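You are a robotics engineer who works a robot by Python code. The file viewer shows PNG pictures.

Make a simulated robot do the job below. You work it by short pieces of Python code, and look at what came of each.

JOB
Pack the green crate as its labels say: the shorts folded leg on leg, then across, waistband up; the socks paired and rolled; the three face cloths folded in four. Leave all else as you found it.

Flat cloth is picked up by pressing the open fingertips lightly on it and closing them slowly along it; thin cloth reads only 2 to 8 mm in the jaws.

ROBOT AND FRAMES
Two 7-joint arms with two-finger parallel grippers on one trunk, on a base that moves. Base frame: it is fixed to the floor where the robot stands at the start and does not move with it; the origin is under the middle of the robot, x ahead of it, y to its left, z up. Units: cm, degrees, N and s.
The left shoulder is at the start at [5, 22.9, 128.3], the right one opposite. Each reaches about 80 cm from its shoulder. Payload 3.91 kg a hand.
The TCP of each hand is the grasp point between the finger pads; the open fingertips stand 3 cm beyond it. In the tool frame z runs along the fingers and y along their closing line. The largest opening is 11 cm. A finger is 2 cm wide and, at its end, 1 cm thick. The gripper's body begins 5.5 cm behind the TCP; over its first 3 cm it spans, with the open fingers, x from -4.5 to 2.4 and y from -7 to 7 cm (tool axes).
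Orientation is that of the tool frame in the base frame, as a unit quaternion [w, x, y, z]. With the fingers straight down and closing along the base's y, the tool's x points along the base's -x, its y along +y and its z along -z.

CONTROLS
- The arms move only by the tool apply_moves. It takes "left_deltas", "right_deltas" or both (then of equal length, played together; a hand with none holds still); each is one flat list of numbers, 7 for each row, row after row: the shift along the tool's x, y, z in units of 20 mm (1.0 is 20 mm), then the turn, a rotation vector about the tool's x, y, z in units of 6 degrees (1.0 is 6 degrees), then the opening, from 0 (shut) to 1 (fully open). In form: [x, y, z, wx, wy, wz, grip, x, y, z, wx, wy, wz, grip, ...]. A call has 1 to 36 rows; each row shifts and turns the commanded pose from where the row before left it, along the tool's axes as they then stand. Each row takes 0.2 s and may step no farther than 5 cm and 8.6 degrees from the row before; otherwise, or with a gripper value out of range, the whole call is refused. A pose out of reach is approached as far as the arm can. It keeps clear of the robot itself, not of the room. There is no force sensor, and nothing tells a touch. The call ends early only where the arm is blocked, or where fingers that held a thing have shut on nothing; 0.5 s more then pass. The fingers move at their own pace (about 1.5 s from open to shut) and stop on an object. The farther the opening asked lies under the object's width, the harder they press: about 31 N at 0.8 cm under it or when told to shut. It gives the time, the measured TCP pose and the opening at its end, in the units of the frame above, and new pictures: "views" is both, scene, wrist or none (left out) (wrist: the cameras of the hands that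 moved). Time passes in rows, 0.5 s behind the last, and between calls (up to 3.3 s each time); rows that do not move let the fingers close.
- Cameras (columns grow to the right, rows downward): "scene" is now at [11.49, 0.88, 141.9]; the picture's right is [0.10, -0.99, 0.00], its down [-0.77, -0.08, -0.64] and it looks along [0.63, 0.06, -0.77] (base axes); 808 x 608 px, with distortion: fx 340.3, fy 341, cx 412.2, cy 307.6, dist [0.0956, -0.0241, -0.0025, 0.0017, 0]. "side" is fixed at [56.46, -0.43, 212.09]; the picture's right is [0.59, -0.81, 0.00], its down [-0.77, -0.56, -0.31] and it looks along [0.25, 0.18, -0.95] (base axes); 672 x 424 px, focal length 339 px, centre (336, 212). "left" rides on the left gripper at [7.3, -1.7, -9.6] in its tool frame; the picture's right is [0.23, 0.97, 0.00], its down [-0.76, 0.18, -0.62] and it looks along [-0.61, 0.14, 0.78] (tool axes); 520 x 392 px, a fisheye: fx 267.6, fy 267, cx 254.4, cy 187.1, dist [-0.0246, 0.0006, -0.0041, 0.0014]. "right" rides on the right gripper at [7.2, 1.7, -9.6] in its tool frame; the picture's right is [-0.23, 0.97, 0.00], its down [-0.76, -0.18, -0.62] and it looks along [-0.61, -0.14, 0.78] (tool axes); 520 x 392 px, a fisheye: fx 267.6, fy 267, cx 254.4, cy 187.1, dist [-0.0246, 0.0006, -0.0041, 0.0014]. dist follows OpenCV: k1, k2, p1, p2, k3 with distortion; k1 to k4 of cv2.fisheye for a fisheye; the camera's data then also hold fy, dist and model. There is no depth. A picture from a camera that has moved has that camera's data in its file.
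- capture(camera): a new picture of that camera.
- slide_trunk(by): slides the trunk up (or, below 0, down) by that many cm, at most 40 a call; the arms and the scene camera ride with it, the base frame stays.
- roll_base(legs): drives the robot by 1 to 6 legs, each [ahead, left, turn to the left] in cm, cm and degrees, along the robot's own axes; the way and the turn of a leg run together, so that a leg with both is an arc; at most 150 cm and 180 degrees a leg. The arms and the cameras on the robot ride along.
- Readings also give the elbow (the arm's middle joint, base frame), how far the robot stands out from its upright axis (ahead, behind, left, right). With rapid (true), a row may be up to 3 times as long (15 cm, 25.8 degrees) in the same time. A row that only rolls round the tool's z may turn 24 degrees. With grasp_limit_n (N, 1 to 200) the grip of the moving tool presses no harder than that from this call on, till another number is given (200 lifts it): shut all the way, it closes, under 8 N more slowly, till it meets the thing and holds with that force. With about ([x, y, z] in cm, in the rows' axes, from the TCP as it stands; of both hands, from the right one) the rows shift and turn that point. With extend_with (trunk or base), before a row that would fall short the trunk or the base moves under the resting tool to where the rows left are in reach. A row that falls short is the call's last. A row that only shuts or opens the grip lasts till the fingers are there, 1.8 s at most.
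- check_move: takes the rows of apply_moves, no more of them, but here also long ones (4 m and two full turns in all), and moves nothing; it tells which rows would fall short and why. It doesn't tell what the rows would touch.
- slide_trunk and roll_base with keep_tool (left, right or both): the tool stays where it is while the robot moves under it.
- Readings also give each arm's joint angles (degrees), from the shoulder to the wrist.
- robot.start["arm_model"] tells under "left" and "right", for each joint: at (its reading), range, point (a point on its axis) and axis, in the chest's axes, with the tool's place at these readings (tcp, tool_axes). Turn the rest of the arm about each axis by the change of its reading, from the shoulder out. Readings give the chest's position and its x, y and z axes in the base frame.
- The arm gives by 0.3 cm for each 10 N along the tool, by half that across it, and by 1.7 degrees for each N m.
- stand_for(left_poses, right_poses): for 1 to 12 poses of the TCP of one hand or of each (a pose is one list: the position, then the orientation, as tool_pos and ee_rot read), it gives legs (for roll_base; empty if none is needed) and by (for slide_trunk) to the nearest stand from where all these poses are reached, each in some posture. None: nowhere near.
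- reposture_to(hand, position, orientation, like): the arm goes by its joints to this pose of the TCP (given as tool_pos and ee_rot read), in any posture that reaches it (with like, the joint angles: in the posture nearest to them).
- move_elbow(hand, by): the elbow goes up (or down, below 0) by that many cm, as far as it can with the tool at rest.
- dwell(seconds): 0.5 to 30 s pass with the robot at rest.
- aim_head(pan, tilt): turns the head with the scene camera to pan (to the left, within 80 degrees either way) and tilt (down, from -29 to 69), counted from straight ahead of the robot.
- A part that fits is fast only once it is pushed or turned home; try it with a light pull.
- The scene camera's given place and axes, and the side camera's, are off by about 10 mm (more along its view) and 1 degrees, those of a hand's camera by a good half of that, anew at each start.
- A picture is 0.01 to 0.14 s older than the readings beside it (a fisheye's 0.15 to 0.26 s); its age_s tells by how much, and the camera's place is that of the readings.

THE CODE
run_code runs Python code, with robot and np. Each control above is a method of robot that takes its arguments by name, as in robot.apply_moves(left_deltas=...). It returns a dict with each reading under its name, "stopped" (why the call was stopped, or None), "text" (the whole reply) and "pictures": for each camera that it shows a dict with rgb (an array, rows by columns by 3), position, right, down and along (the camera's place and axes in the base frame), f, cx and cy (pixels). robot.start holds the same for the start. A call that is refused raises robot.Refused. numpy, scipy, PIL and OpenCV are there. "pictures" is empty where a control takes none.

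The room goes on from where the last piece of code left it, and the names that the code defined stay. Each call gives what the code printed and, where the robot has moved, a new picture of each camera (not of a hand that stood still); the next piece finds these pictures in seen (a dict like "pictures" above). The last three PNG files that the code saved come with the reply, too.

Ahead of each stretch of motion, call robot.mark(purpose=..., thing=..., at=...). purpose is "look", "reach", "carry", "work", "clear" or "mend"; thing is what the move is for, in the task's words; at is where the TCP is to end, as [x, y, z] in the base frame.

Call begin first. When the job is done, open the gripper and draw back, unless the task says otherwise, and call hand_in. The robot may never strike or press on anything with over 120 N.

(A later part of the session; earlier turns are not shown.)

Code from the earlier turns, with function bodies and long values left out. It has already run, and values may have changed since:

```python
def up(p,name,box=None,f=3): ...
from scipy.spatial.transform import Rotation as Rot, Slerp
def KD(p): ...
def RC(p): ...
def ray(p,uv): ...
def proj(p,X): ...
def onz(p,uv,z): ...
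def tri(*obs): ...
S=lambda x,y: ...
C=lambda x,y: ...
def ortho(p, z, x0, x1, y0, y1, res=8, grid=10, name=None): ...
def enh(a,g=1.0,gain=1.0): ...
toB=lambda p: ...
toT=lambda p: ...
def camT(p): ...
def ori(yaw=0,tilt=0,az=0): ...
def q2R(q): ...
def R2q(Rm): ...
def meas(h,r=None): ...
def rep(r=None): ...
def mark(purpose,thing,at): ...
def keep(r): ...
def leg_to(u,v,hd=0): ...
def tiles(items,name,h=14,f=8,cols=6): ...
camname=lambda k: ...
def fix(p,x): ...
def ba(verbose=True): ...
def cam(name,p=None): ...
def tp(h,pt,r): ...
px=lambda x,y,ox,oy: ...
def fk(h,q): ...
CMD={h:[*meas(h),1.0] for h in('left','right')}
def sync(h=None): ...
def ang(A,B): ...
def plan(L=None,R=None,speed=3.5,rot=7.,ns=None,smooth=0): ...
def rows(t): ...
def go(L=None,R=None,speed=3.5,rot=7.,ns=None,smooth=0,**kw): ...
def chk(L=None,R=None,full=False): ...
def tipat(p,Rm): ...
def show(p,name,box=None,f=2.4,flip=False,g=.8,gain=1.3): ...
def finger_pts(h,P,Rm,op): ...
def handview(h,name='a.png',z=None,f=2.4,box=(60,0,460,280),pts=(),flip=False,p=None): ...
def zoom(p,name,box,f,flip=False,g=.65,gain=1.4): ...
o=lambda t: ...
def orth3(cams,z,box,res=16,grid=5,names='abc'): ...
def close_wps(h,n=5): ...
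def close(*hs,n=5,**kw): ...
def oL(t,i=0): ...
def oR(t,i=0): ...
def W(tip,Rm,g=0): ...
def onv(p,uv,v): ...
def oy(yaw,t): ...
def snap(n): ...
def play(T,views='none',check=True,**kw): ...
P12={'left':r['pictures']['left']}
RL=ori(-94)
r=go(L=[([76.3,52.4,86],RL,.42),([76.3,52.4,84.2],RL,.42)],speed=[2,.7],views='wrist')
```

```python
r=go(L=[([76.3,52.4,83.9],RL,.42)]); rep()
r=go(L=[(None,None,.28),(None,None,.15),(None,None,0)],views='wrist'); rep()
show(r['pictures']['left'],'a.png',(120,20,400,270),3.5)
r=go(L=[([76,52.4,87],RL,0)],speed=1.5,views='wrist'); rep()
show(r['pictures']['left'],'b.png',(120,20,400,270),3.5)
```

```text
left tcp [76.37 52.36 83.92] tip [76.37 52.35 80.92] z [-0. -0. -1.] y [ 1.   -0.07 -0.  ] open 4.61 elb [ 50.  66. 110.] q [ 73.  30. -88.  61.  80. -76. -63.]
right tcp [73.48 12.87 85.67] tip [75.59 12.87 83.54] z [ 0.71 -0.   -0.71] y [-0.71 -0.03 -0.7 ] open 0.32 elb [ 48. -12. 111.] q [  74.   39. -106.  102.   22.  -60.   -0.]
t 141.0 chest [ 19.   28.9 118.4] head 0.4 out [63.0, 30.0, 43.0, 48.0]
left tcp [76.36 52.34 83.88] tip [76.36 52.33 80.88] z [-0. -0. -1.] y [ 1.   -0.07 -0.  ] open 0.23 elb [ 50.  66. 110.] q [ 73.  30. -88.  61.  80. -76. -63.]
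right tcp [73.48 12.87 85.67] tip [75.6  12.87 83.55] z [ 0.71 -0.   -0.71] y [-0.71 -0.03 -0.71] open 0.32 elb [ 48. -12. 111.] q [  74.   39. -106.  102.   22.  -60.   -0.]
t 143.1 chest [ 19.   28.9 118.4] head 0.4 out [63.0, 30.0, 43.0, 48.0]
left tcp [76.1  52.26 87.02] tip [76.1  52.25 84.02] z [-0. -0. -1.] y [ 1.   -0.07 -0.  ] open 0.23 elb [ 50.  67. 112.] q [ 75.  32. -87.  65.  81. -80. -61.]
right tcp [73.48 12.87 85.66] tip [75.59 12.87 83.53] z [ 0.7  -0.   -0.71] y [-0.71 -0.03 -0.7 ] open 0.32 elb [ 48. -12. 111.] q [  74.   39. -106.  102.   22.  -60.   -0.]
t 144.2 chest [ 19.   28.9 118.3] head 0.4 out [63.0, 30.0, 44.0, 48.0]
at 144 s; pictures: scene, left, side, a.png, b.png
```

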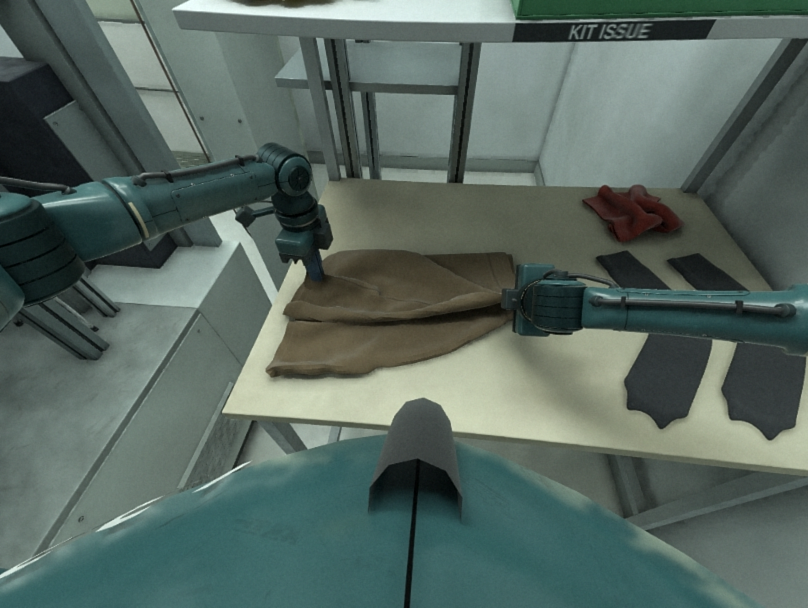

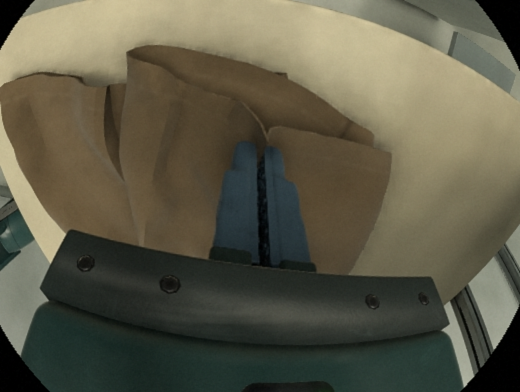

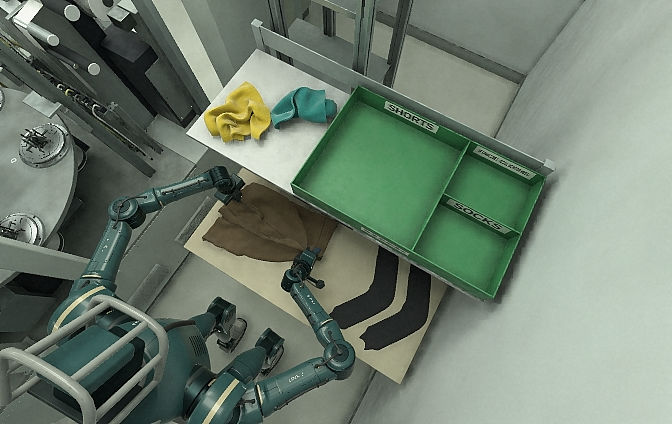

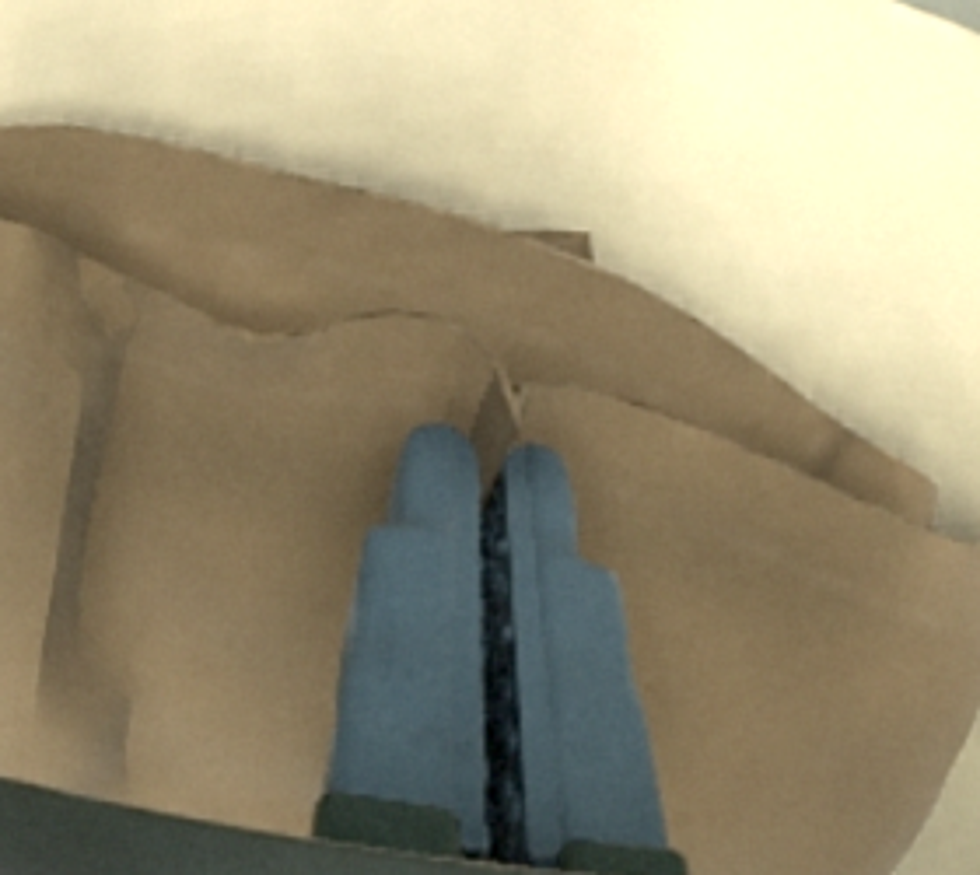

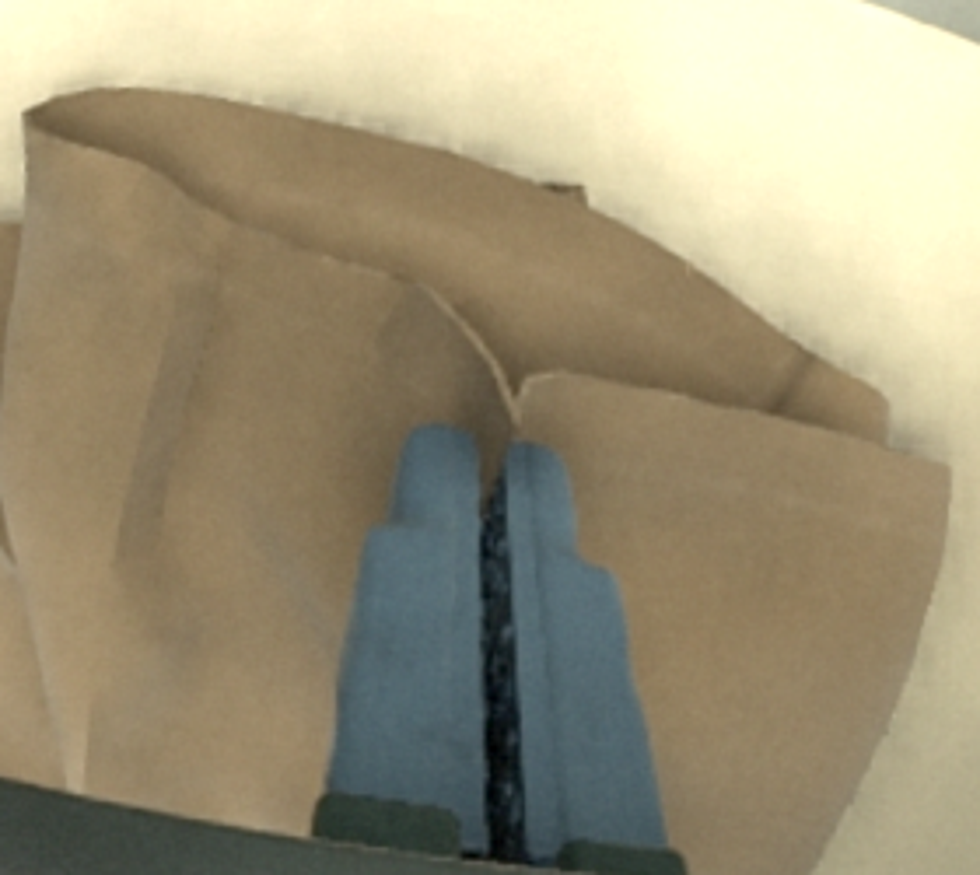

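```python
mark('work','shorts',[57.6,52.4,85.5])
r=go(L=[([71,52.6,91],ori(-90),0),([63,52.6,91],ori(-86),0),([58.5,52.4,88],ori(-84),0),([57.6,52.3,85.5],ori(-82),0)],speed=1.7,smooth=2,views='wrist'); rep()
orth3([snap('side'),snap('scene')],81,(42,102,-5,62),15)
```

```text
left tcp [57.68 52.27 85.42] tip [57.68 52.28 82.42] z [ 0.  0. -1.] y [0.99 0.14 0.  ] open 0.23 elb [ 42.  77. 112.] q [ 69.  56. -92. 114.  71. -78. -22.]
right tcp [73.48 12.87 85.67] tip [75.59 12.87 83.54] z [ 0.7  -0.   -0.71] y [-0.71 -0.03 -0.7 ] open 0.32 elb [ 48. -12. 111.] q [  74.   39. -106.  102.   22.  -60.   -0.]
t 147.7 chest [ 19.   28.9 118.3] head 0.4 out [57.0, 30.0, 54.0, 48.0]
at 148 s; pictures: scene, left, side, a.png, b.png
```

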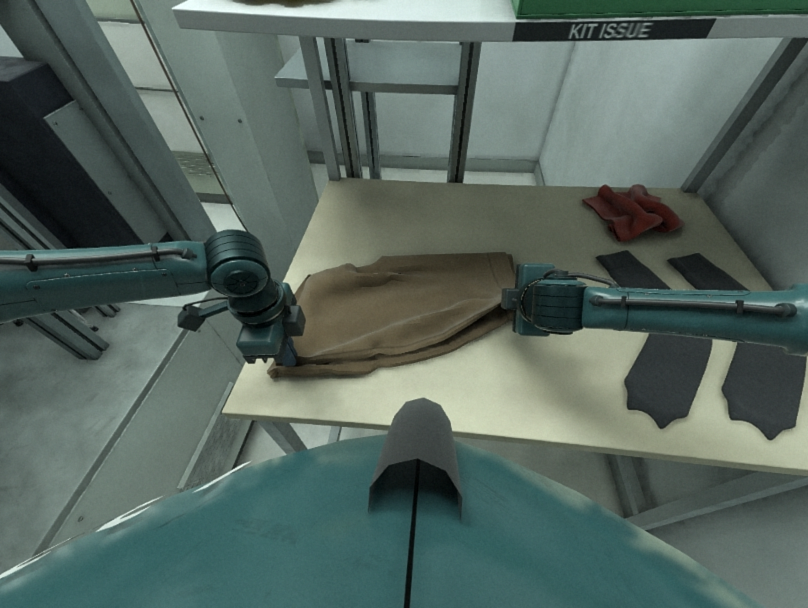

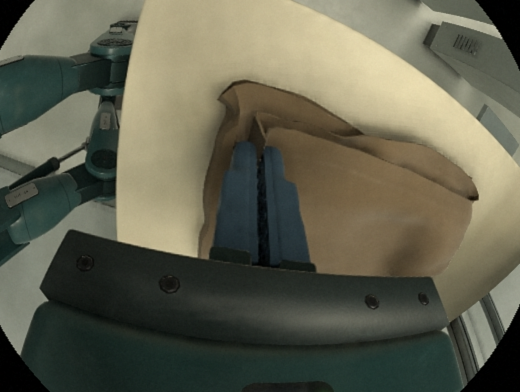

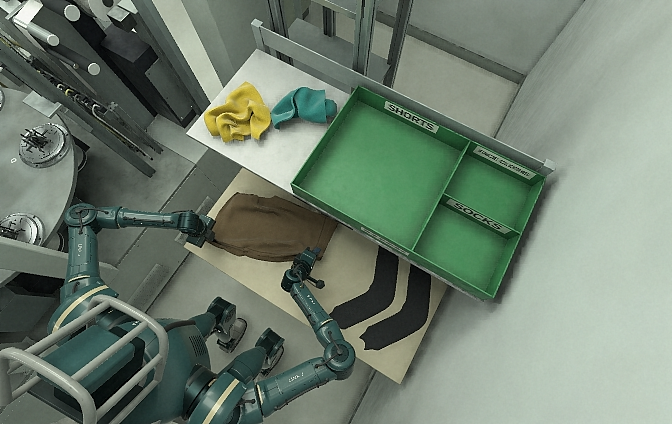

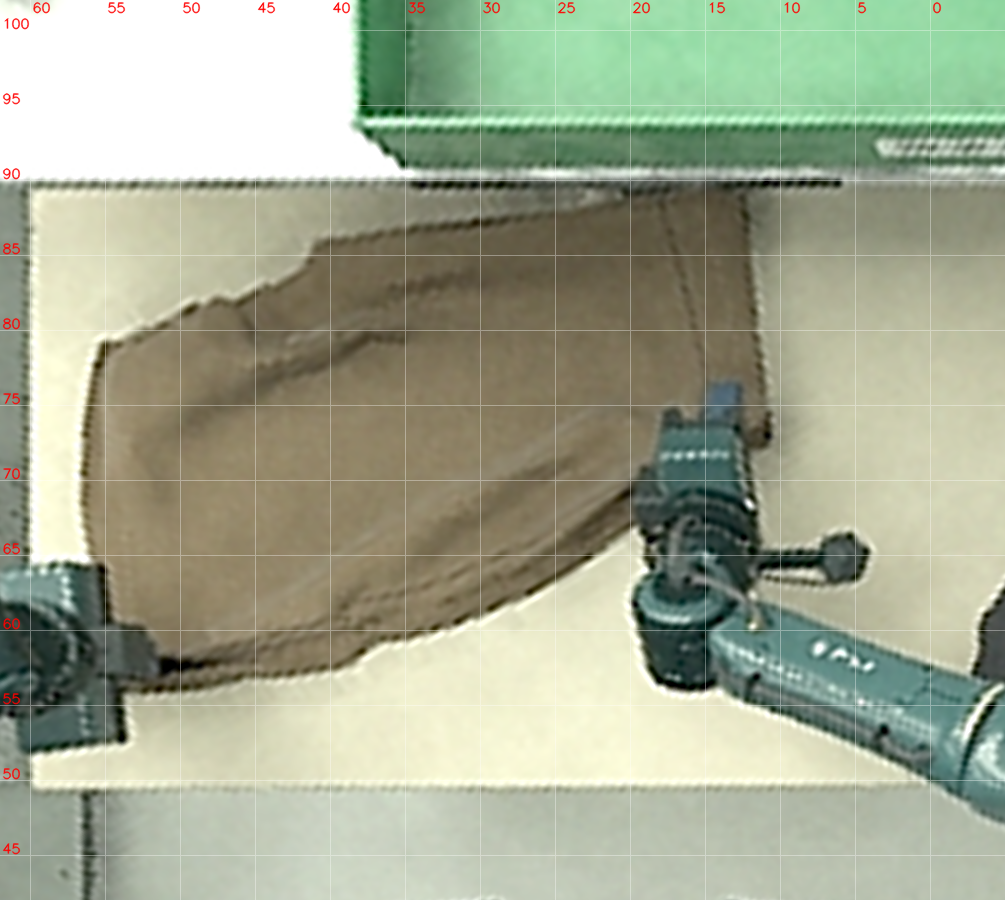

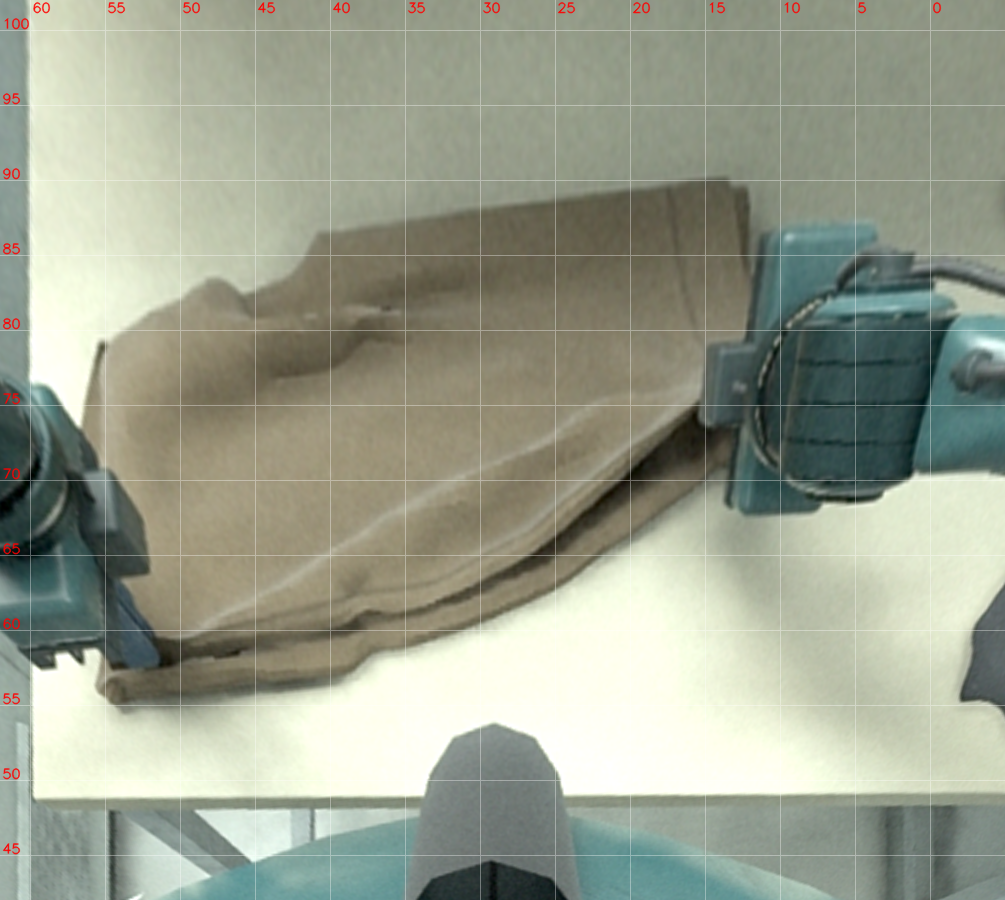

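```python
p,Rm,_=CMD['right']
Lw=[([56.2,52.7,84.8],None,0),(None,None,.25),([55,52.7,88],None,.25),([57,54,93],ori(-75),.3)]
Rw=[(p+[-.4,0,-.6],None,0),(None,None,.22),(p-Rm[:,2]*4.5+[-.6,0,0],None,.25),([68,11,94],oy(80,25),.35)]
mark('clear','shorts',[57,54,93])
r=go(L=Lw,R=Rw,speed=[1,2,2,3]); rep()
orth3([snap('side'),snap('scene')],81,(42,102,-5,62),15)
```

```text
left tcp [57.07 53.96 93.03] tip [57.08 53.97 90.03] z [ 0.  0. -1.] y [0.97 0.26 0.  ] open 3.33 elb [ 40.  78. 115.] q [ 77.  62. -87. 121.  80. -85. -17.]
right tcp [68.01 10.98 94.08] tip [69.27 10.99 91.36] z [ 0.42  0.   -0.91] y [-0.89  0.18 -0.42] open 3.83 elb [ 46. -15. 116.] q [ 85.  48. -97. 113.  58. -72.  -8.]
t 150.9 chest [ 19.   28.9 118.3] head 0.4 out [53.0, 30.0, 55.0, 50.0]
at 151 s; pictures: scene, right, left, side, a.png, b.png
```

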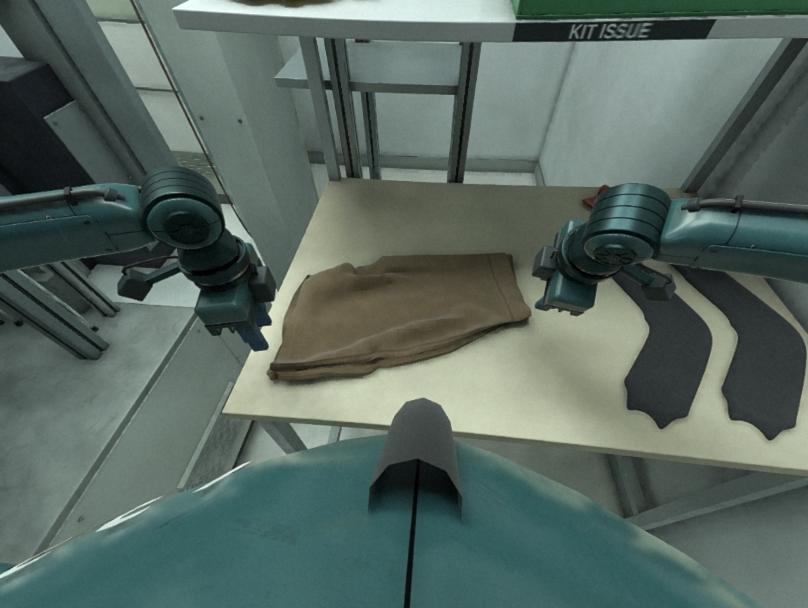

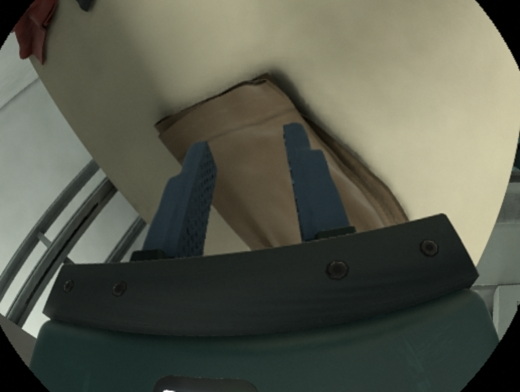

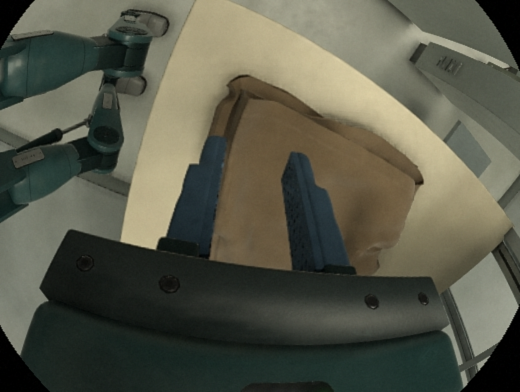

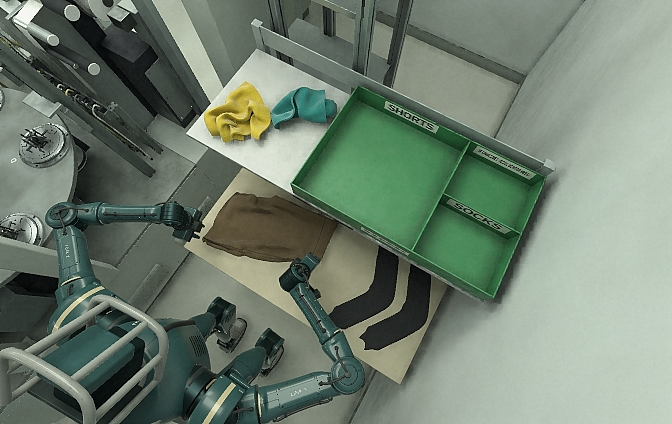

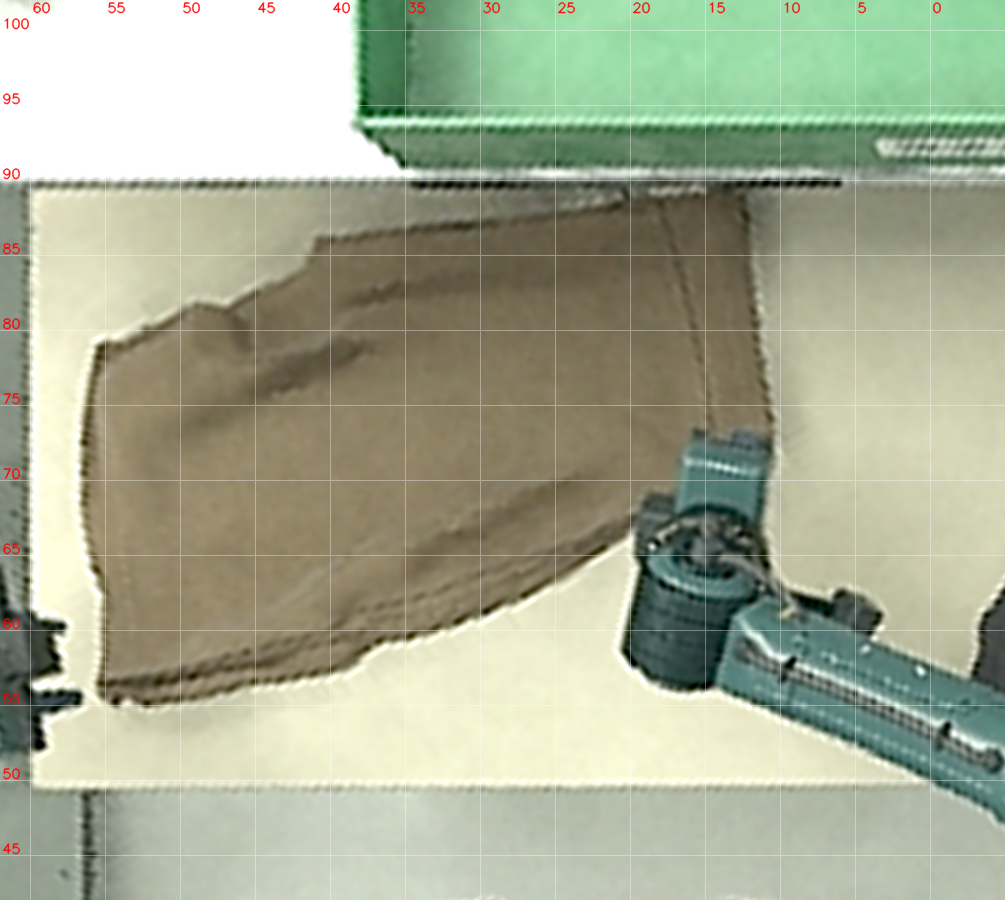

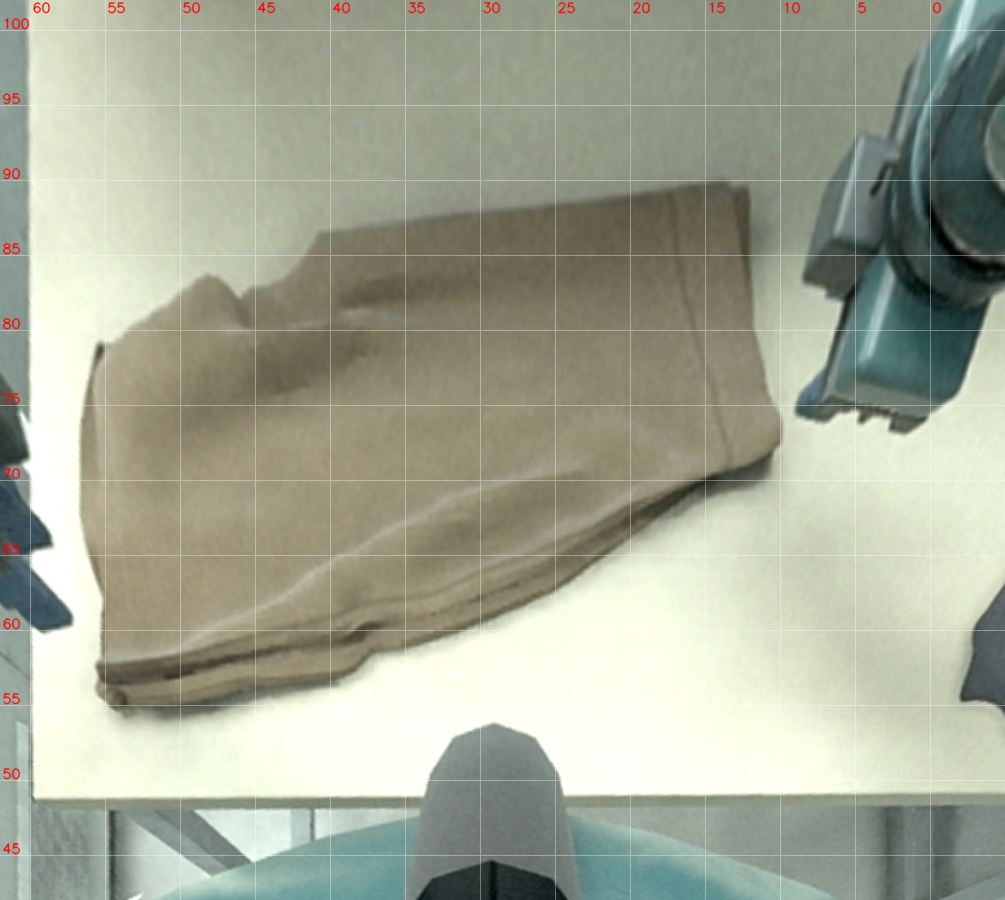

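```python
mark('reach','shorts',[79.2,13.2,84])
r=keep(robot.roll_base(legs=[leg_to(29.5,24)])); sync(); rep()
RW=ori(7,5,97)
Lw=[([74,32,91],ori(-30),.45),([79.2,13.4,88],RW,.55)]
Rw=[([78,-4,92.5],oy(60,25),.35),([78,-10,92],oy(45,25),.35)]
r=go(L=Lw,R=Rw,smooth=2,views='wrist'); rep()
p=handview('left',z=80.8,f=3,p=r['pictures']['left'])
```

```text
left tcp [67.47 48.68 92.99] tip [67.48 48.69 89.99] z [ 0.  0. -1.] y [0.97 0.25 0.  ] open 3.33 elb [ 50.  73. 115.] q [ 77.  62. -87. 121.  80. -85. -17.]
right tcp [78.09  5.56 94.01] tip [79.36  5.55 91.29] z [ 0.42 -0.   -0.91] y [-0.89  0.18 -0.41] open 3.83 elb [ 56. -21. 116.] q [ 85.  48. -97. 113.  58. -72.  -8.]
t 152.3 chest [ 29.3  24.  118.3] head -0.4 out [53.0, 30.0, 55.0, 50.0]
left tcp [79.17 13.37 88.06] tip [79.15 13.63 85.07] z [-0.01  0.09 -1.  ] y [-0.12  0.99  0.09] open 6.03 elb [ 63.  36. 111.] q [ 74. -15. -87.  44.  72. -89.  67.]
right tcp [78.06 -9.99 92.04] tip [79.33 -9.99 89.32] z [ 0.42  0.   -0.91] y [-0.64  0.71 -0.3 ] open 3.83 elb [ 46. -27. 116.] q [ 78.  70. -92. 109.  63. -60.   2.]
t 155.6 chest [ 29.3  23.9 118.3] head -0.4 out [55.0, 30.0, 30.0, 58.0]
at 156 s; pictures: scene, right, left, side, a.png
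```

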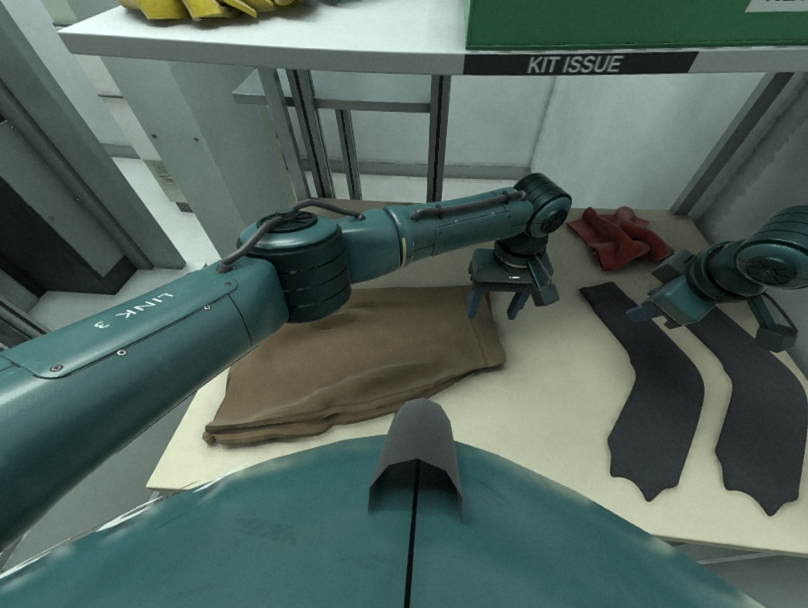

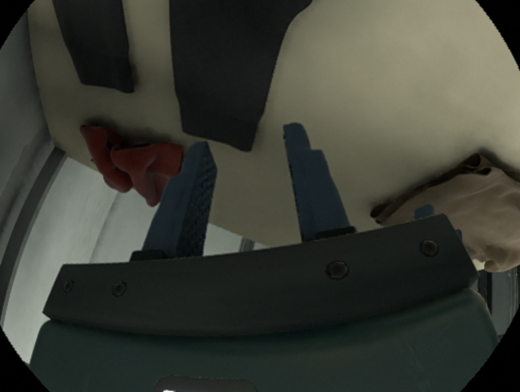

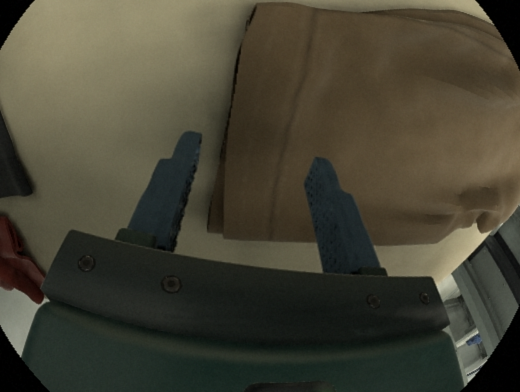

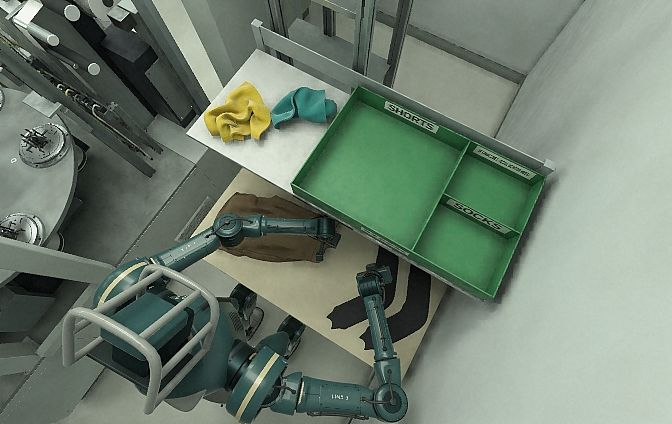

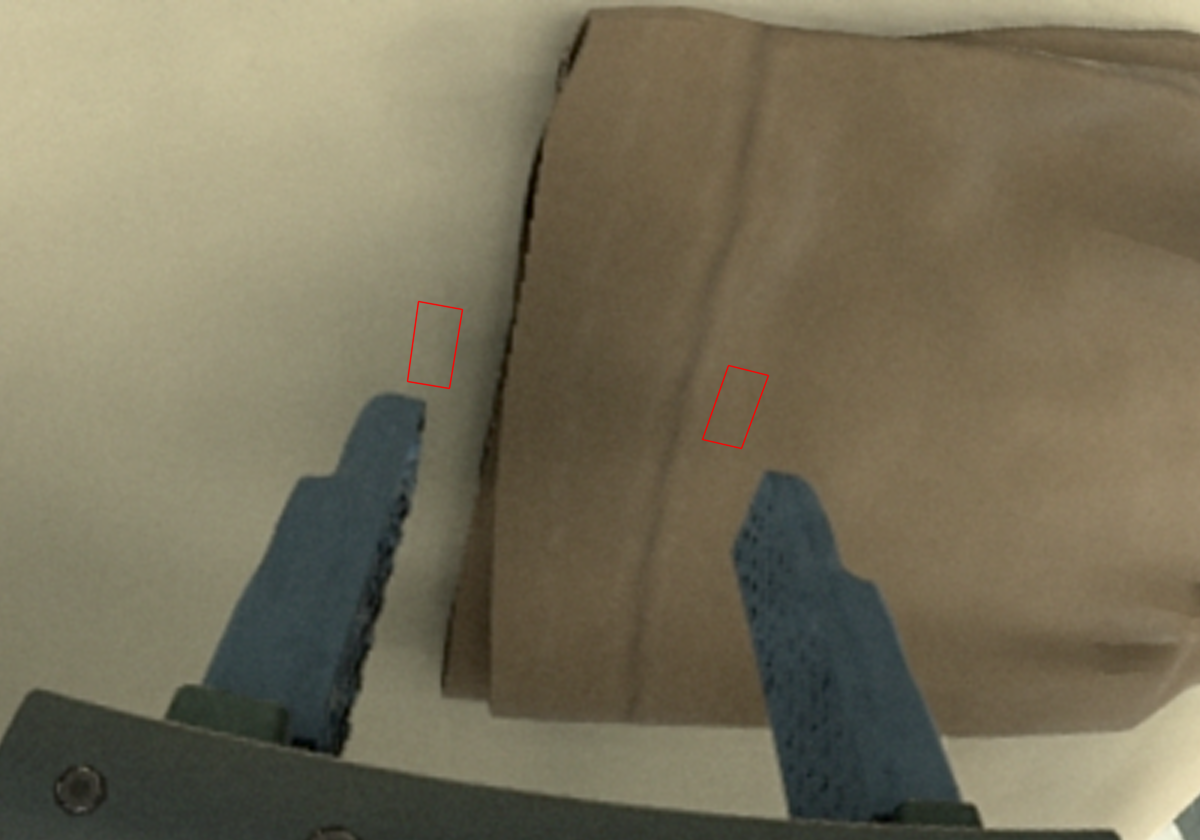

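```python
r=go(L=[([79.15,13.6,85],RW,.55),([79.15,13.6,83.25],RW,.55)],speed=[2,.9]); rep()
r=go(L=[(None,None,.3),(None,None,0)],views='wrist'); rep()
show(r['pictures']['left'],'a.png',(120,0,400,270),3.5)
mark('work','shorts',[78.5,17,90])
r=go(L=[([78.8,16,89.5],ori(7,0),0)],speed=1.5,views='wrist'); rep()
show(r['pictures']['left'],'b.png',(120,0,400,270),3.5)
```

```text
left tcp [79.18 13.58 83.56] tip [79.16 13.84 80.57] z [-0.01  0.09 -1.  ] y [-0.12  0.99  0.09] open 6.0 elb [ 62.  35. 108.] q [ 70. -18. -88.  38.  70. -84.  64.]
right tcp [78.01 -9.99 92.08] tip [79.29 -9.98 89.37] z [ 0.43  0.   -0.9 ] y [-0.64  0.71 -0.3 ] open 3.83 elb [ 46. -27. 116.] q [ 78.  70. -92. 109.  63. -60.   2.]
t 156.7 chest [ 29.2  24.  118.3] head -0.4 out [55.0, 30.0, 30.0, 58.0]
left tcp [79.31 13.7  83.79] tip [79.31 13.97 80.8 ] z [-0.    0.09 -1.  ] y [-0.12  0.99  0.09] open 0.75 elb [ 62.  35. 108.] q [ 70. -17. -88.  37.  69. -84.  64.]
right tcp [78.   -9.99 92.06] tip [79.28 -9.98 89.35] z [ 0.43  0.   -0.9 ] y [-0.64  0.71 -0.3 ] open 3.83 elb [ 46. -27. 116.] q [ 78.  70. -92. 109.  63. -60.   2.]
t 158.5 chest [ 29.2  24.  118.3] head -0.4 out [55.0, 30.0, 30.0, 58.0]
left tcp [78.79 16.07 89.55] tip [78.81 16.06 86.55] z [ 0. -0. -1.] y [-0.12  0.99 -0.  ] open 0.7 elb [ 64.  42. 110.] q [ 74.  -4. -84.  60.  72. -88.  71.]
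right tcp [ 78.08 -10.01  92.04] tip [ 79.35 -10.    89.32] z [ 0.42  0.   -0.91] y [-0.64  0.71 -0.3 ] open 3.83 elb [ 46. -27. 116.] q [ 78.  70. -92. 109.  63. -60.   2.]
t 160.2 chest [ 29.3  23.9 118.4] head -0.4 out [54.0, 30.0, 30.0, 58.0]
at 160 s; pictures: scene, left, side, a.png, b.png
```

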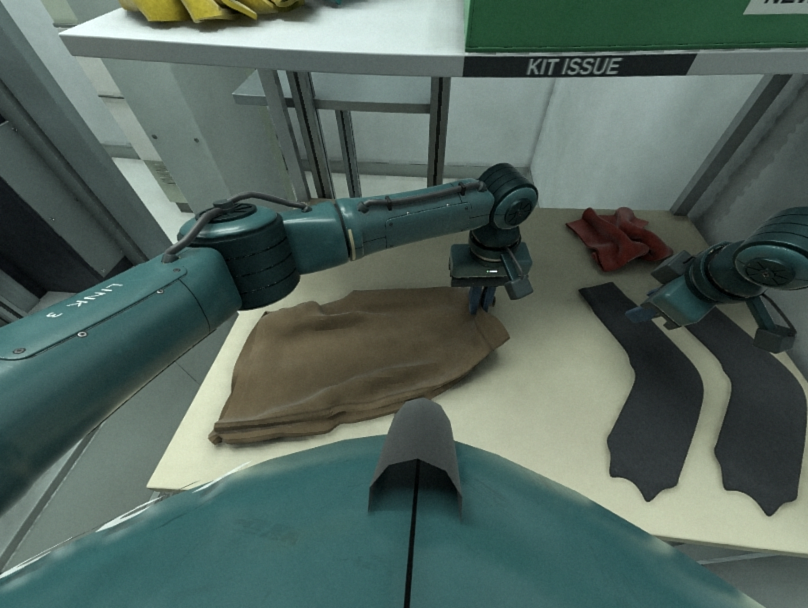

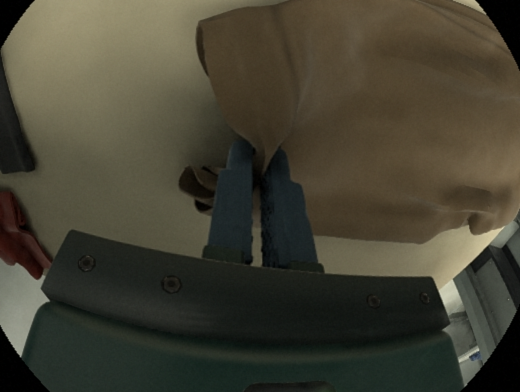

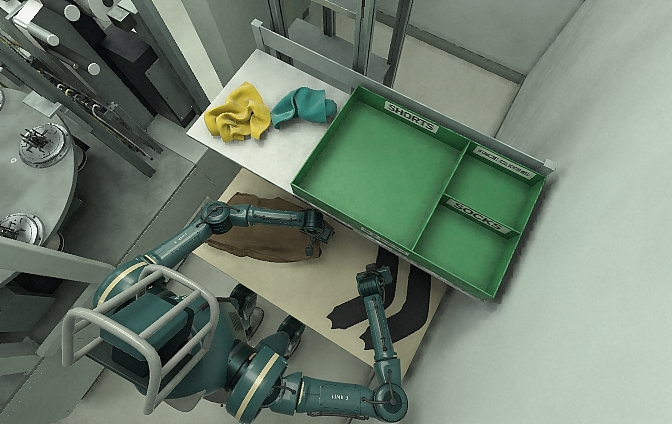

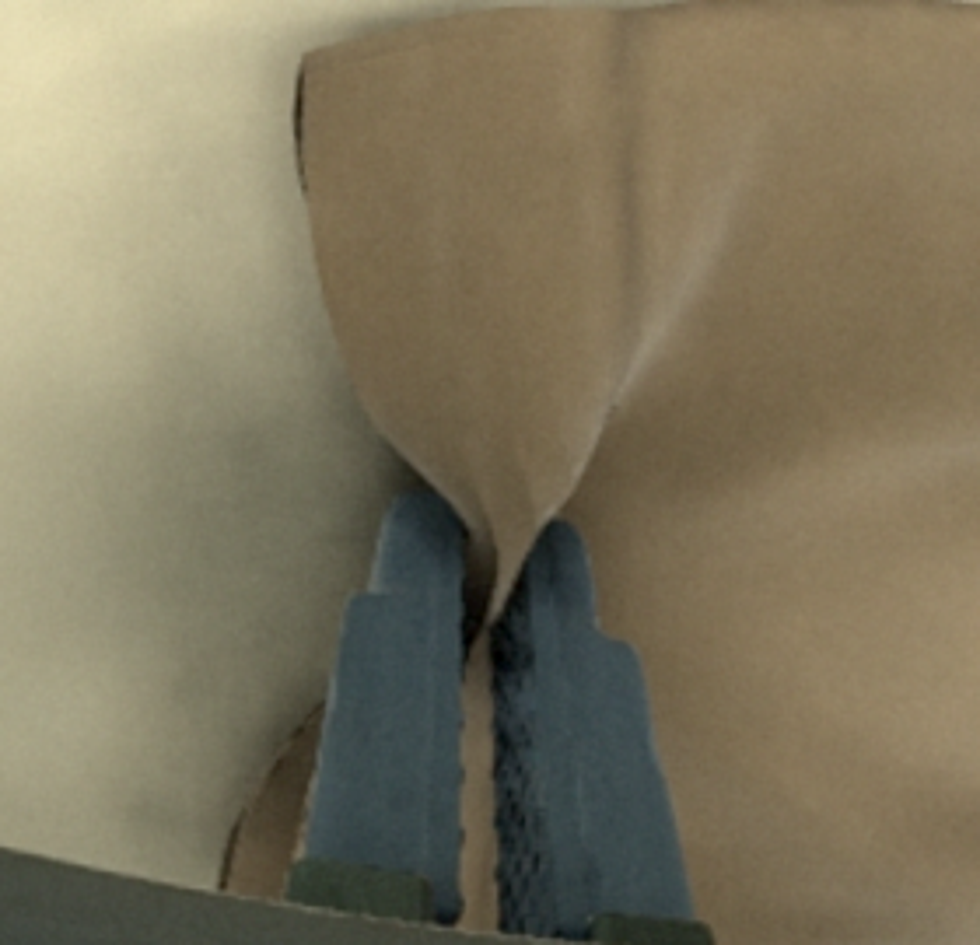

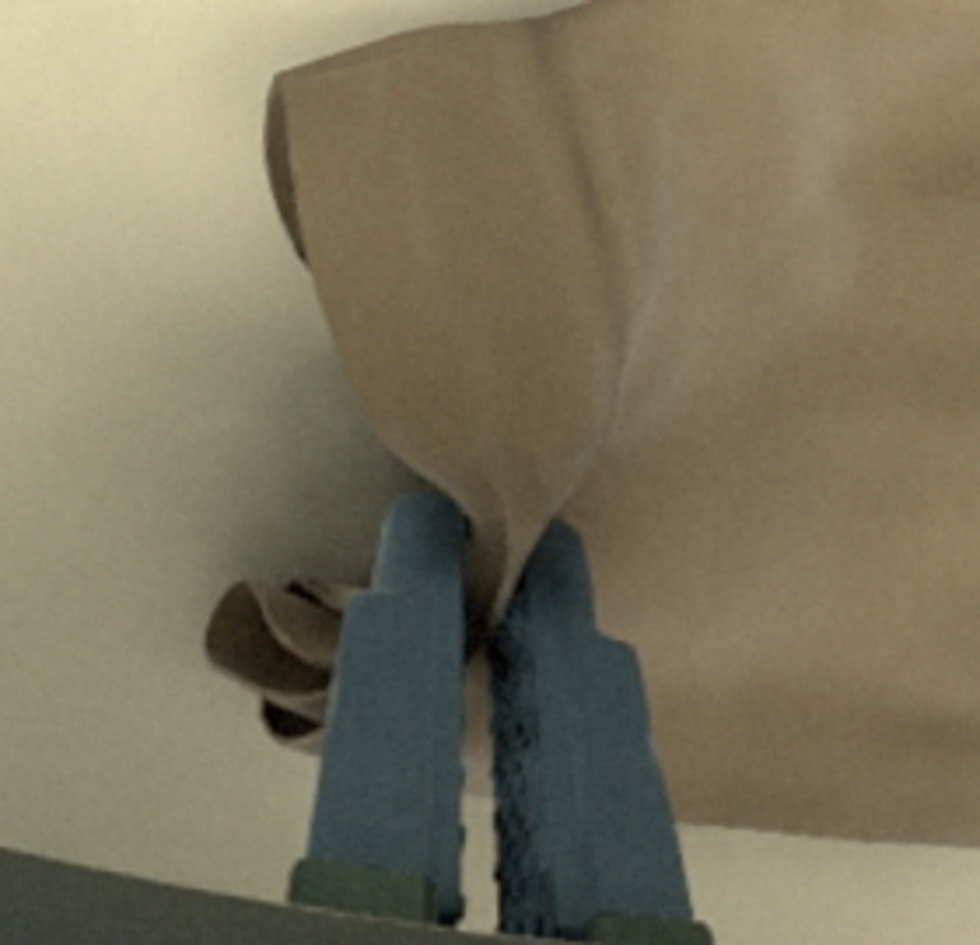

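```python
def of(fw,side,yaw=7):  # fingers lean forward by fw and toward -v by side
    return Rot.from_euler('y',-fw,degrees=True).as_matrix()@ori(yaw,side,yaw-90)
Lw=[W([78,23,92.5],of(15,8)),W([76.7,33,95.5],of(22,18)),W([75.4,43,92],of(15,28)),W([74.7,49,86.5],of(5,33)),W([74.6,50.5,83.6],of(0,35))]
mark('work','shorts',Lw[-1][0])
r=go(L=Lw,speed=2.2,smooth=2,views='wrist'); rep()
orth3([snap('side'),snap('scene')],82,(47,97,15,65),18)
```

```text
left tcp [74.42 52.16 85.99] tip [74.64 50.44 83.54] z [ 0.07 -0.57 -0.82] y [-0.1   0.81 -0.58] open 0.67 elb [ 47.  74. 111.] q [ 56.  66. -76.  92. 110. -57.  19.]
right tcp [ 78.08 -10.    92.04] tip [79.35 -9.99 89.32] z [ 0.42  0.   -0.91] y [-0.64  0.71 -0.3 ] open 3.83 elb [ 46. -27. 116.] q [ 78.  70. -92. 109.  63. -60.   2.]
t 165.1 chest [ 29.3  24.  118.3] head -0.4 out [53.0, 30.0, 57.0, 58.0]
at 165 s; pictures: scene, left, side, a.png, b.png
```

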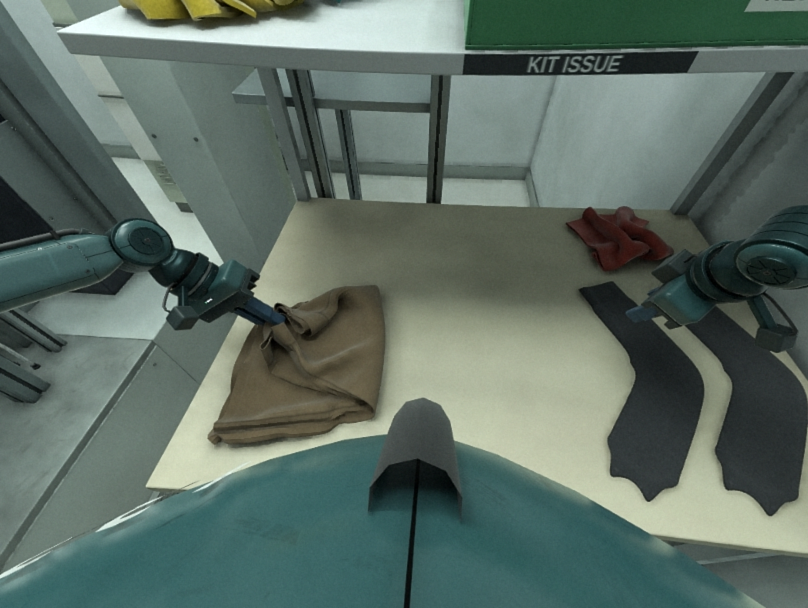

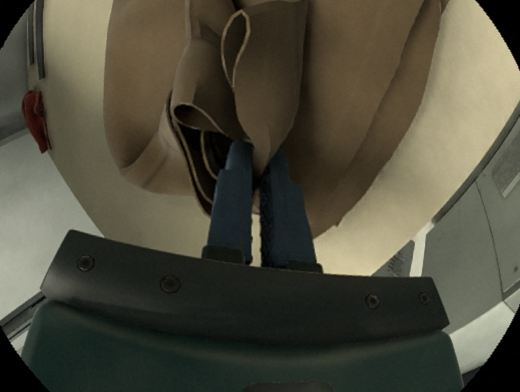

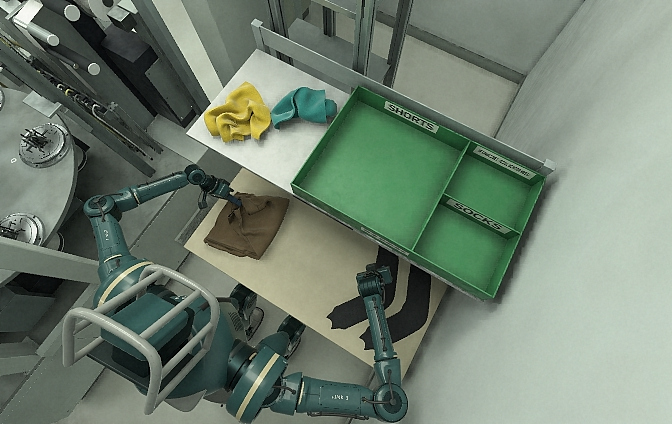

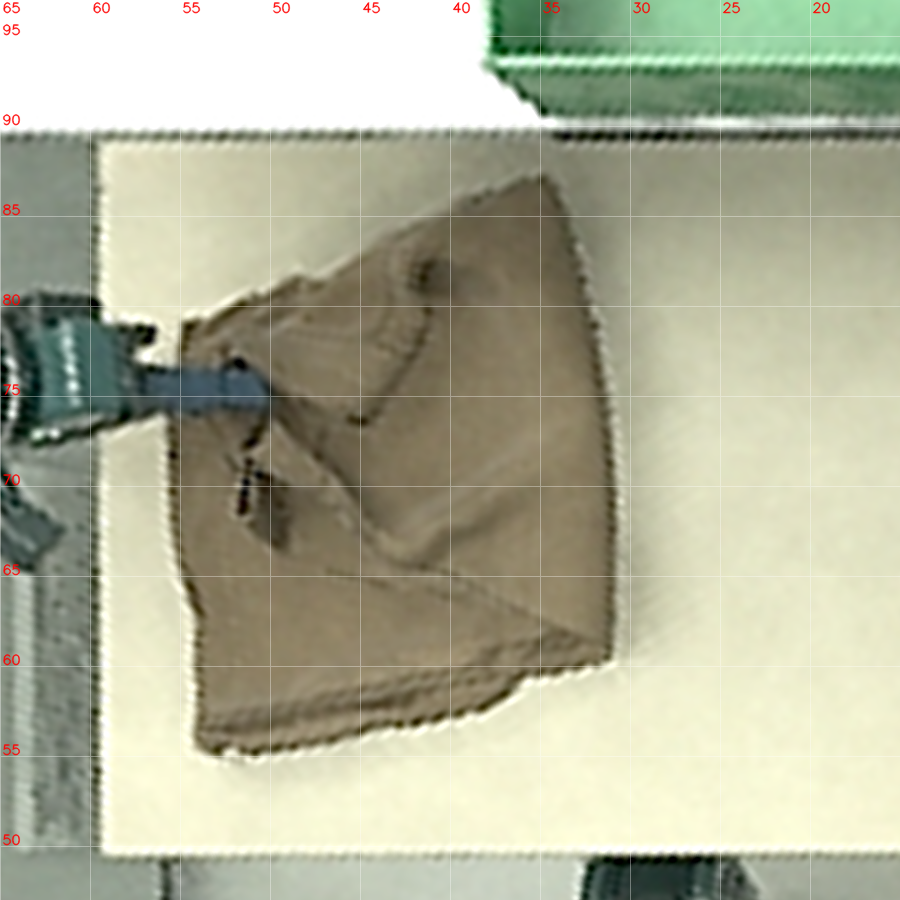

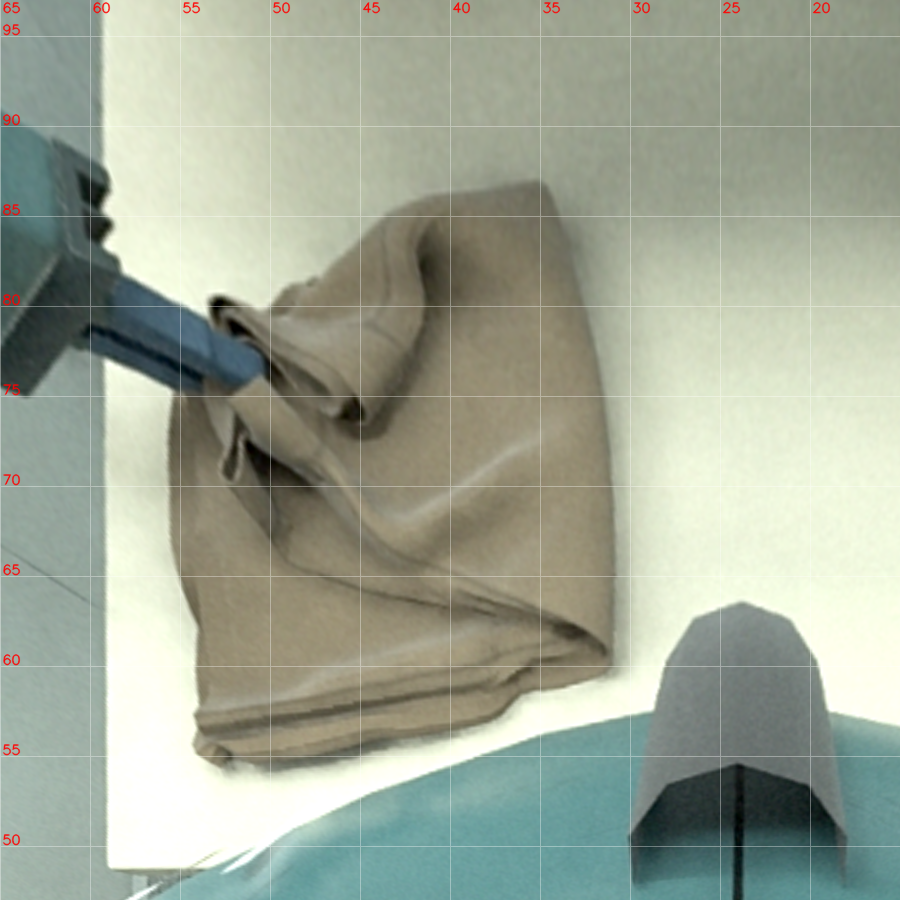

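```python
p,Rm,_=CMD['left']
mark('clear','shorts',p+[-1,8,6])
r=go(L=[(p+[0,1,-.3],None,0),(None,None,.3),(p+[-.6,6.5,-.6],None,.35),(p+[-1,9,6],of(0,20),.4)],speed=[1,1,1.3,2.5],views='wrist'); rep()
orth3([snap('side'),snap('scene')],82,(47,97,15,65),18)
```

```text
left tcp [73.41 61.27 92.1 ] tip [73.53 60.26 89.28] z [ 0.04 -0.33 -0.94] y [-0.11  0.93 -0.34] open 4.47 elb [ 44.  76. 114.] q [ 63.  74. -72.  95. 100. -74.  23.]
right tcp [ 78.08 -10.    92.04] tip [79.35 -9.99 89.32] z [ 0.42  0.   -0.91] y [-0.64  0.71 -0.3 ] open 3.83 elb [ 46. -27. 116.] q [ 78.  70. -92. 109.  63. -60.   2.]
t 168.7 chest [ 29.3  24.  118.3] head -0.4 out [53.0, 30.0, 58.0, 58.0]
at 169 s; pictures: scene, left, side, a.png, b.png
```

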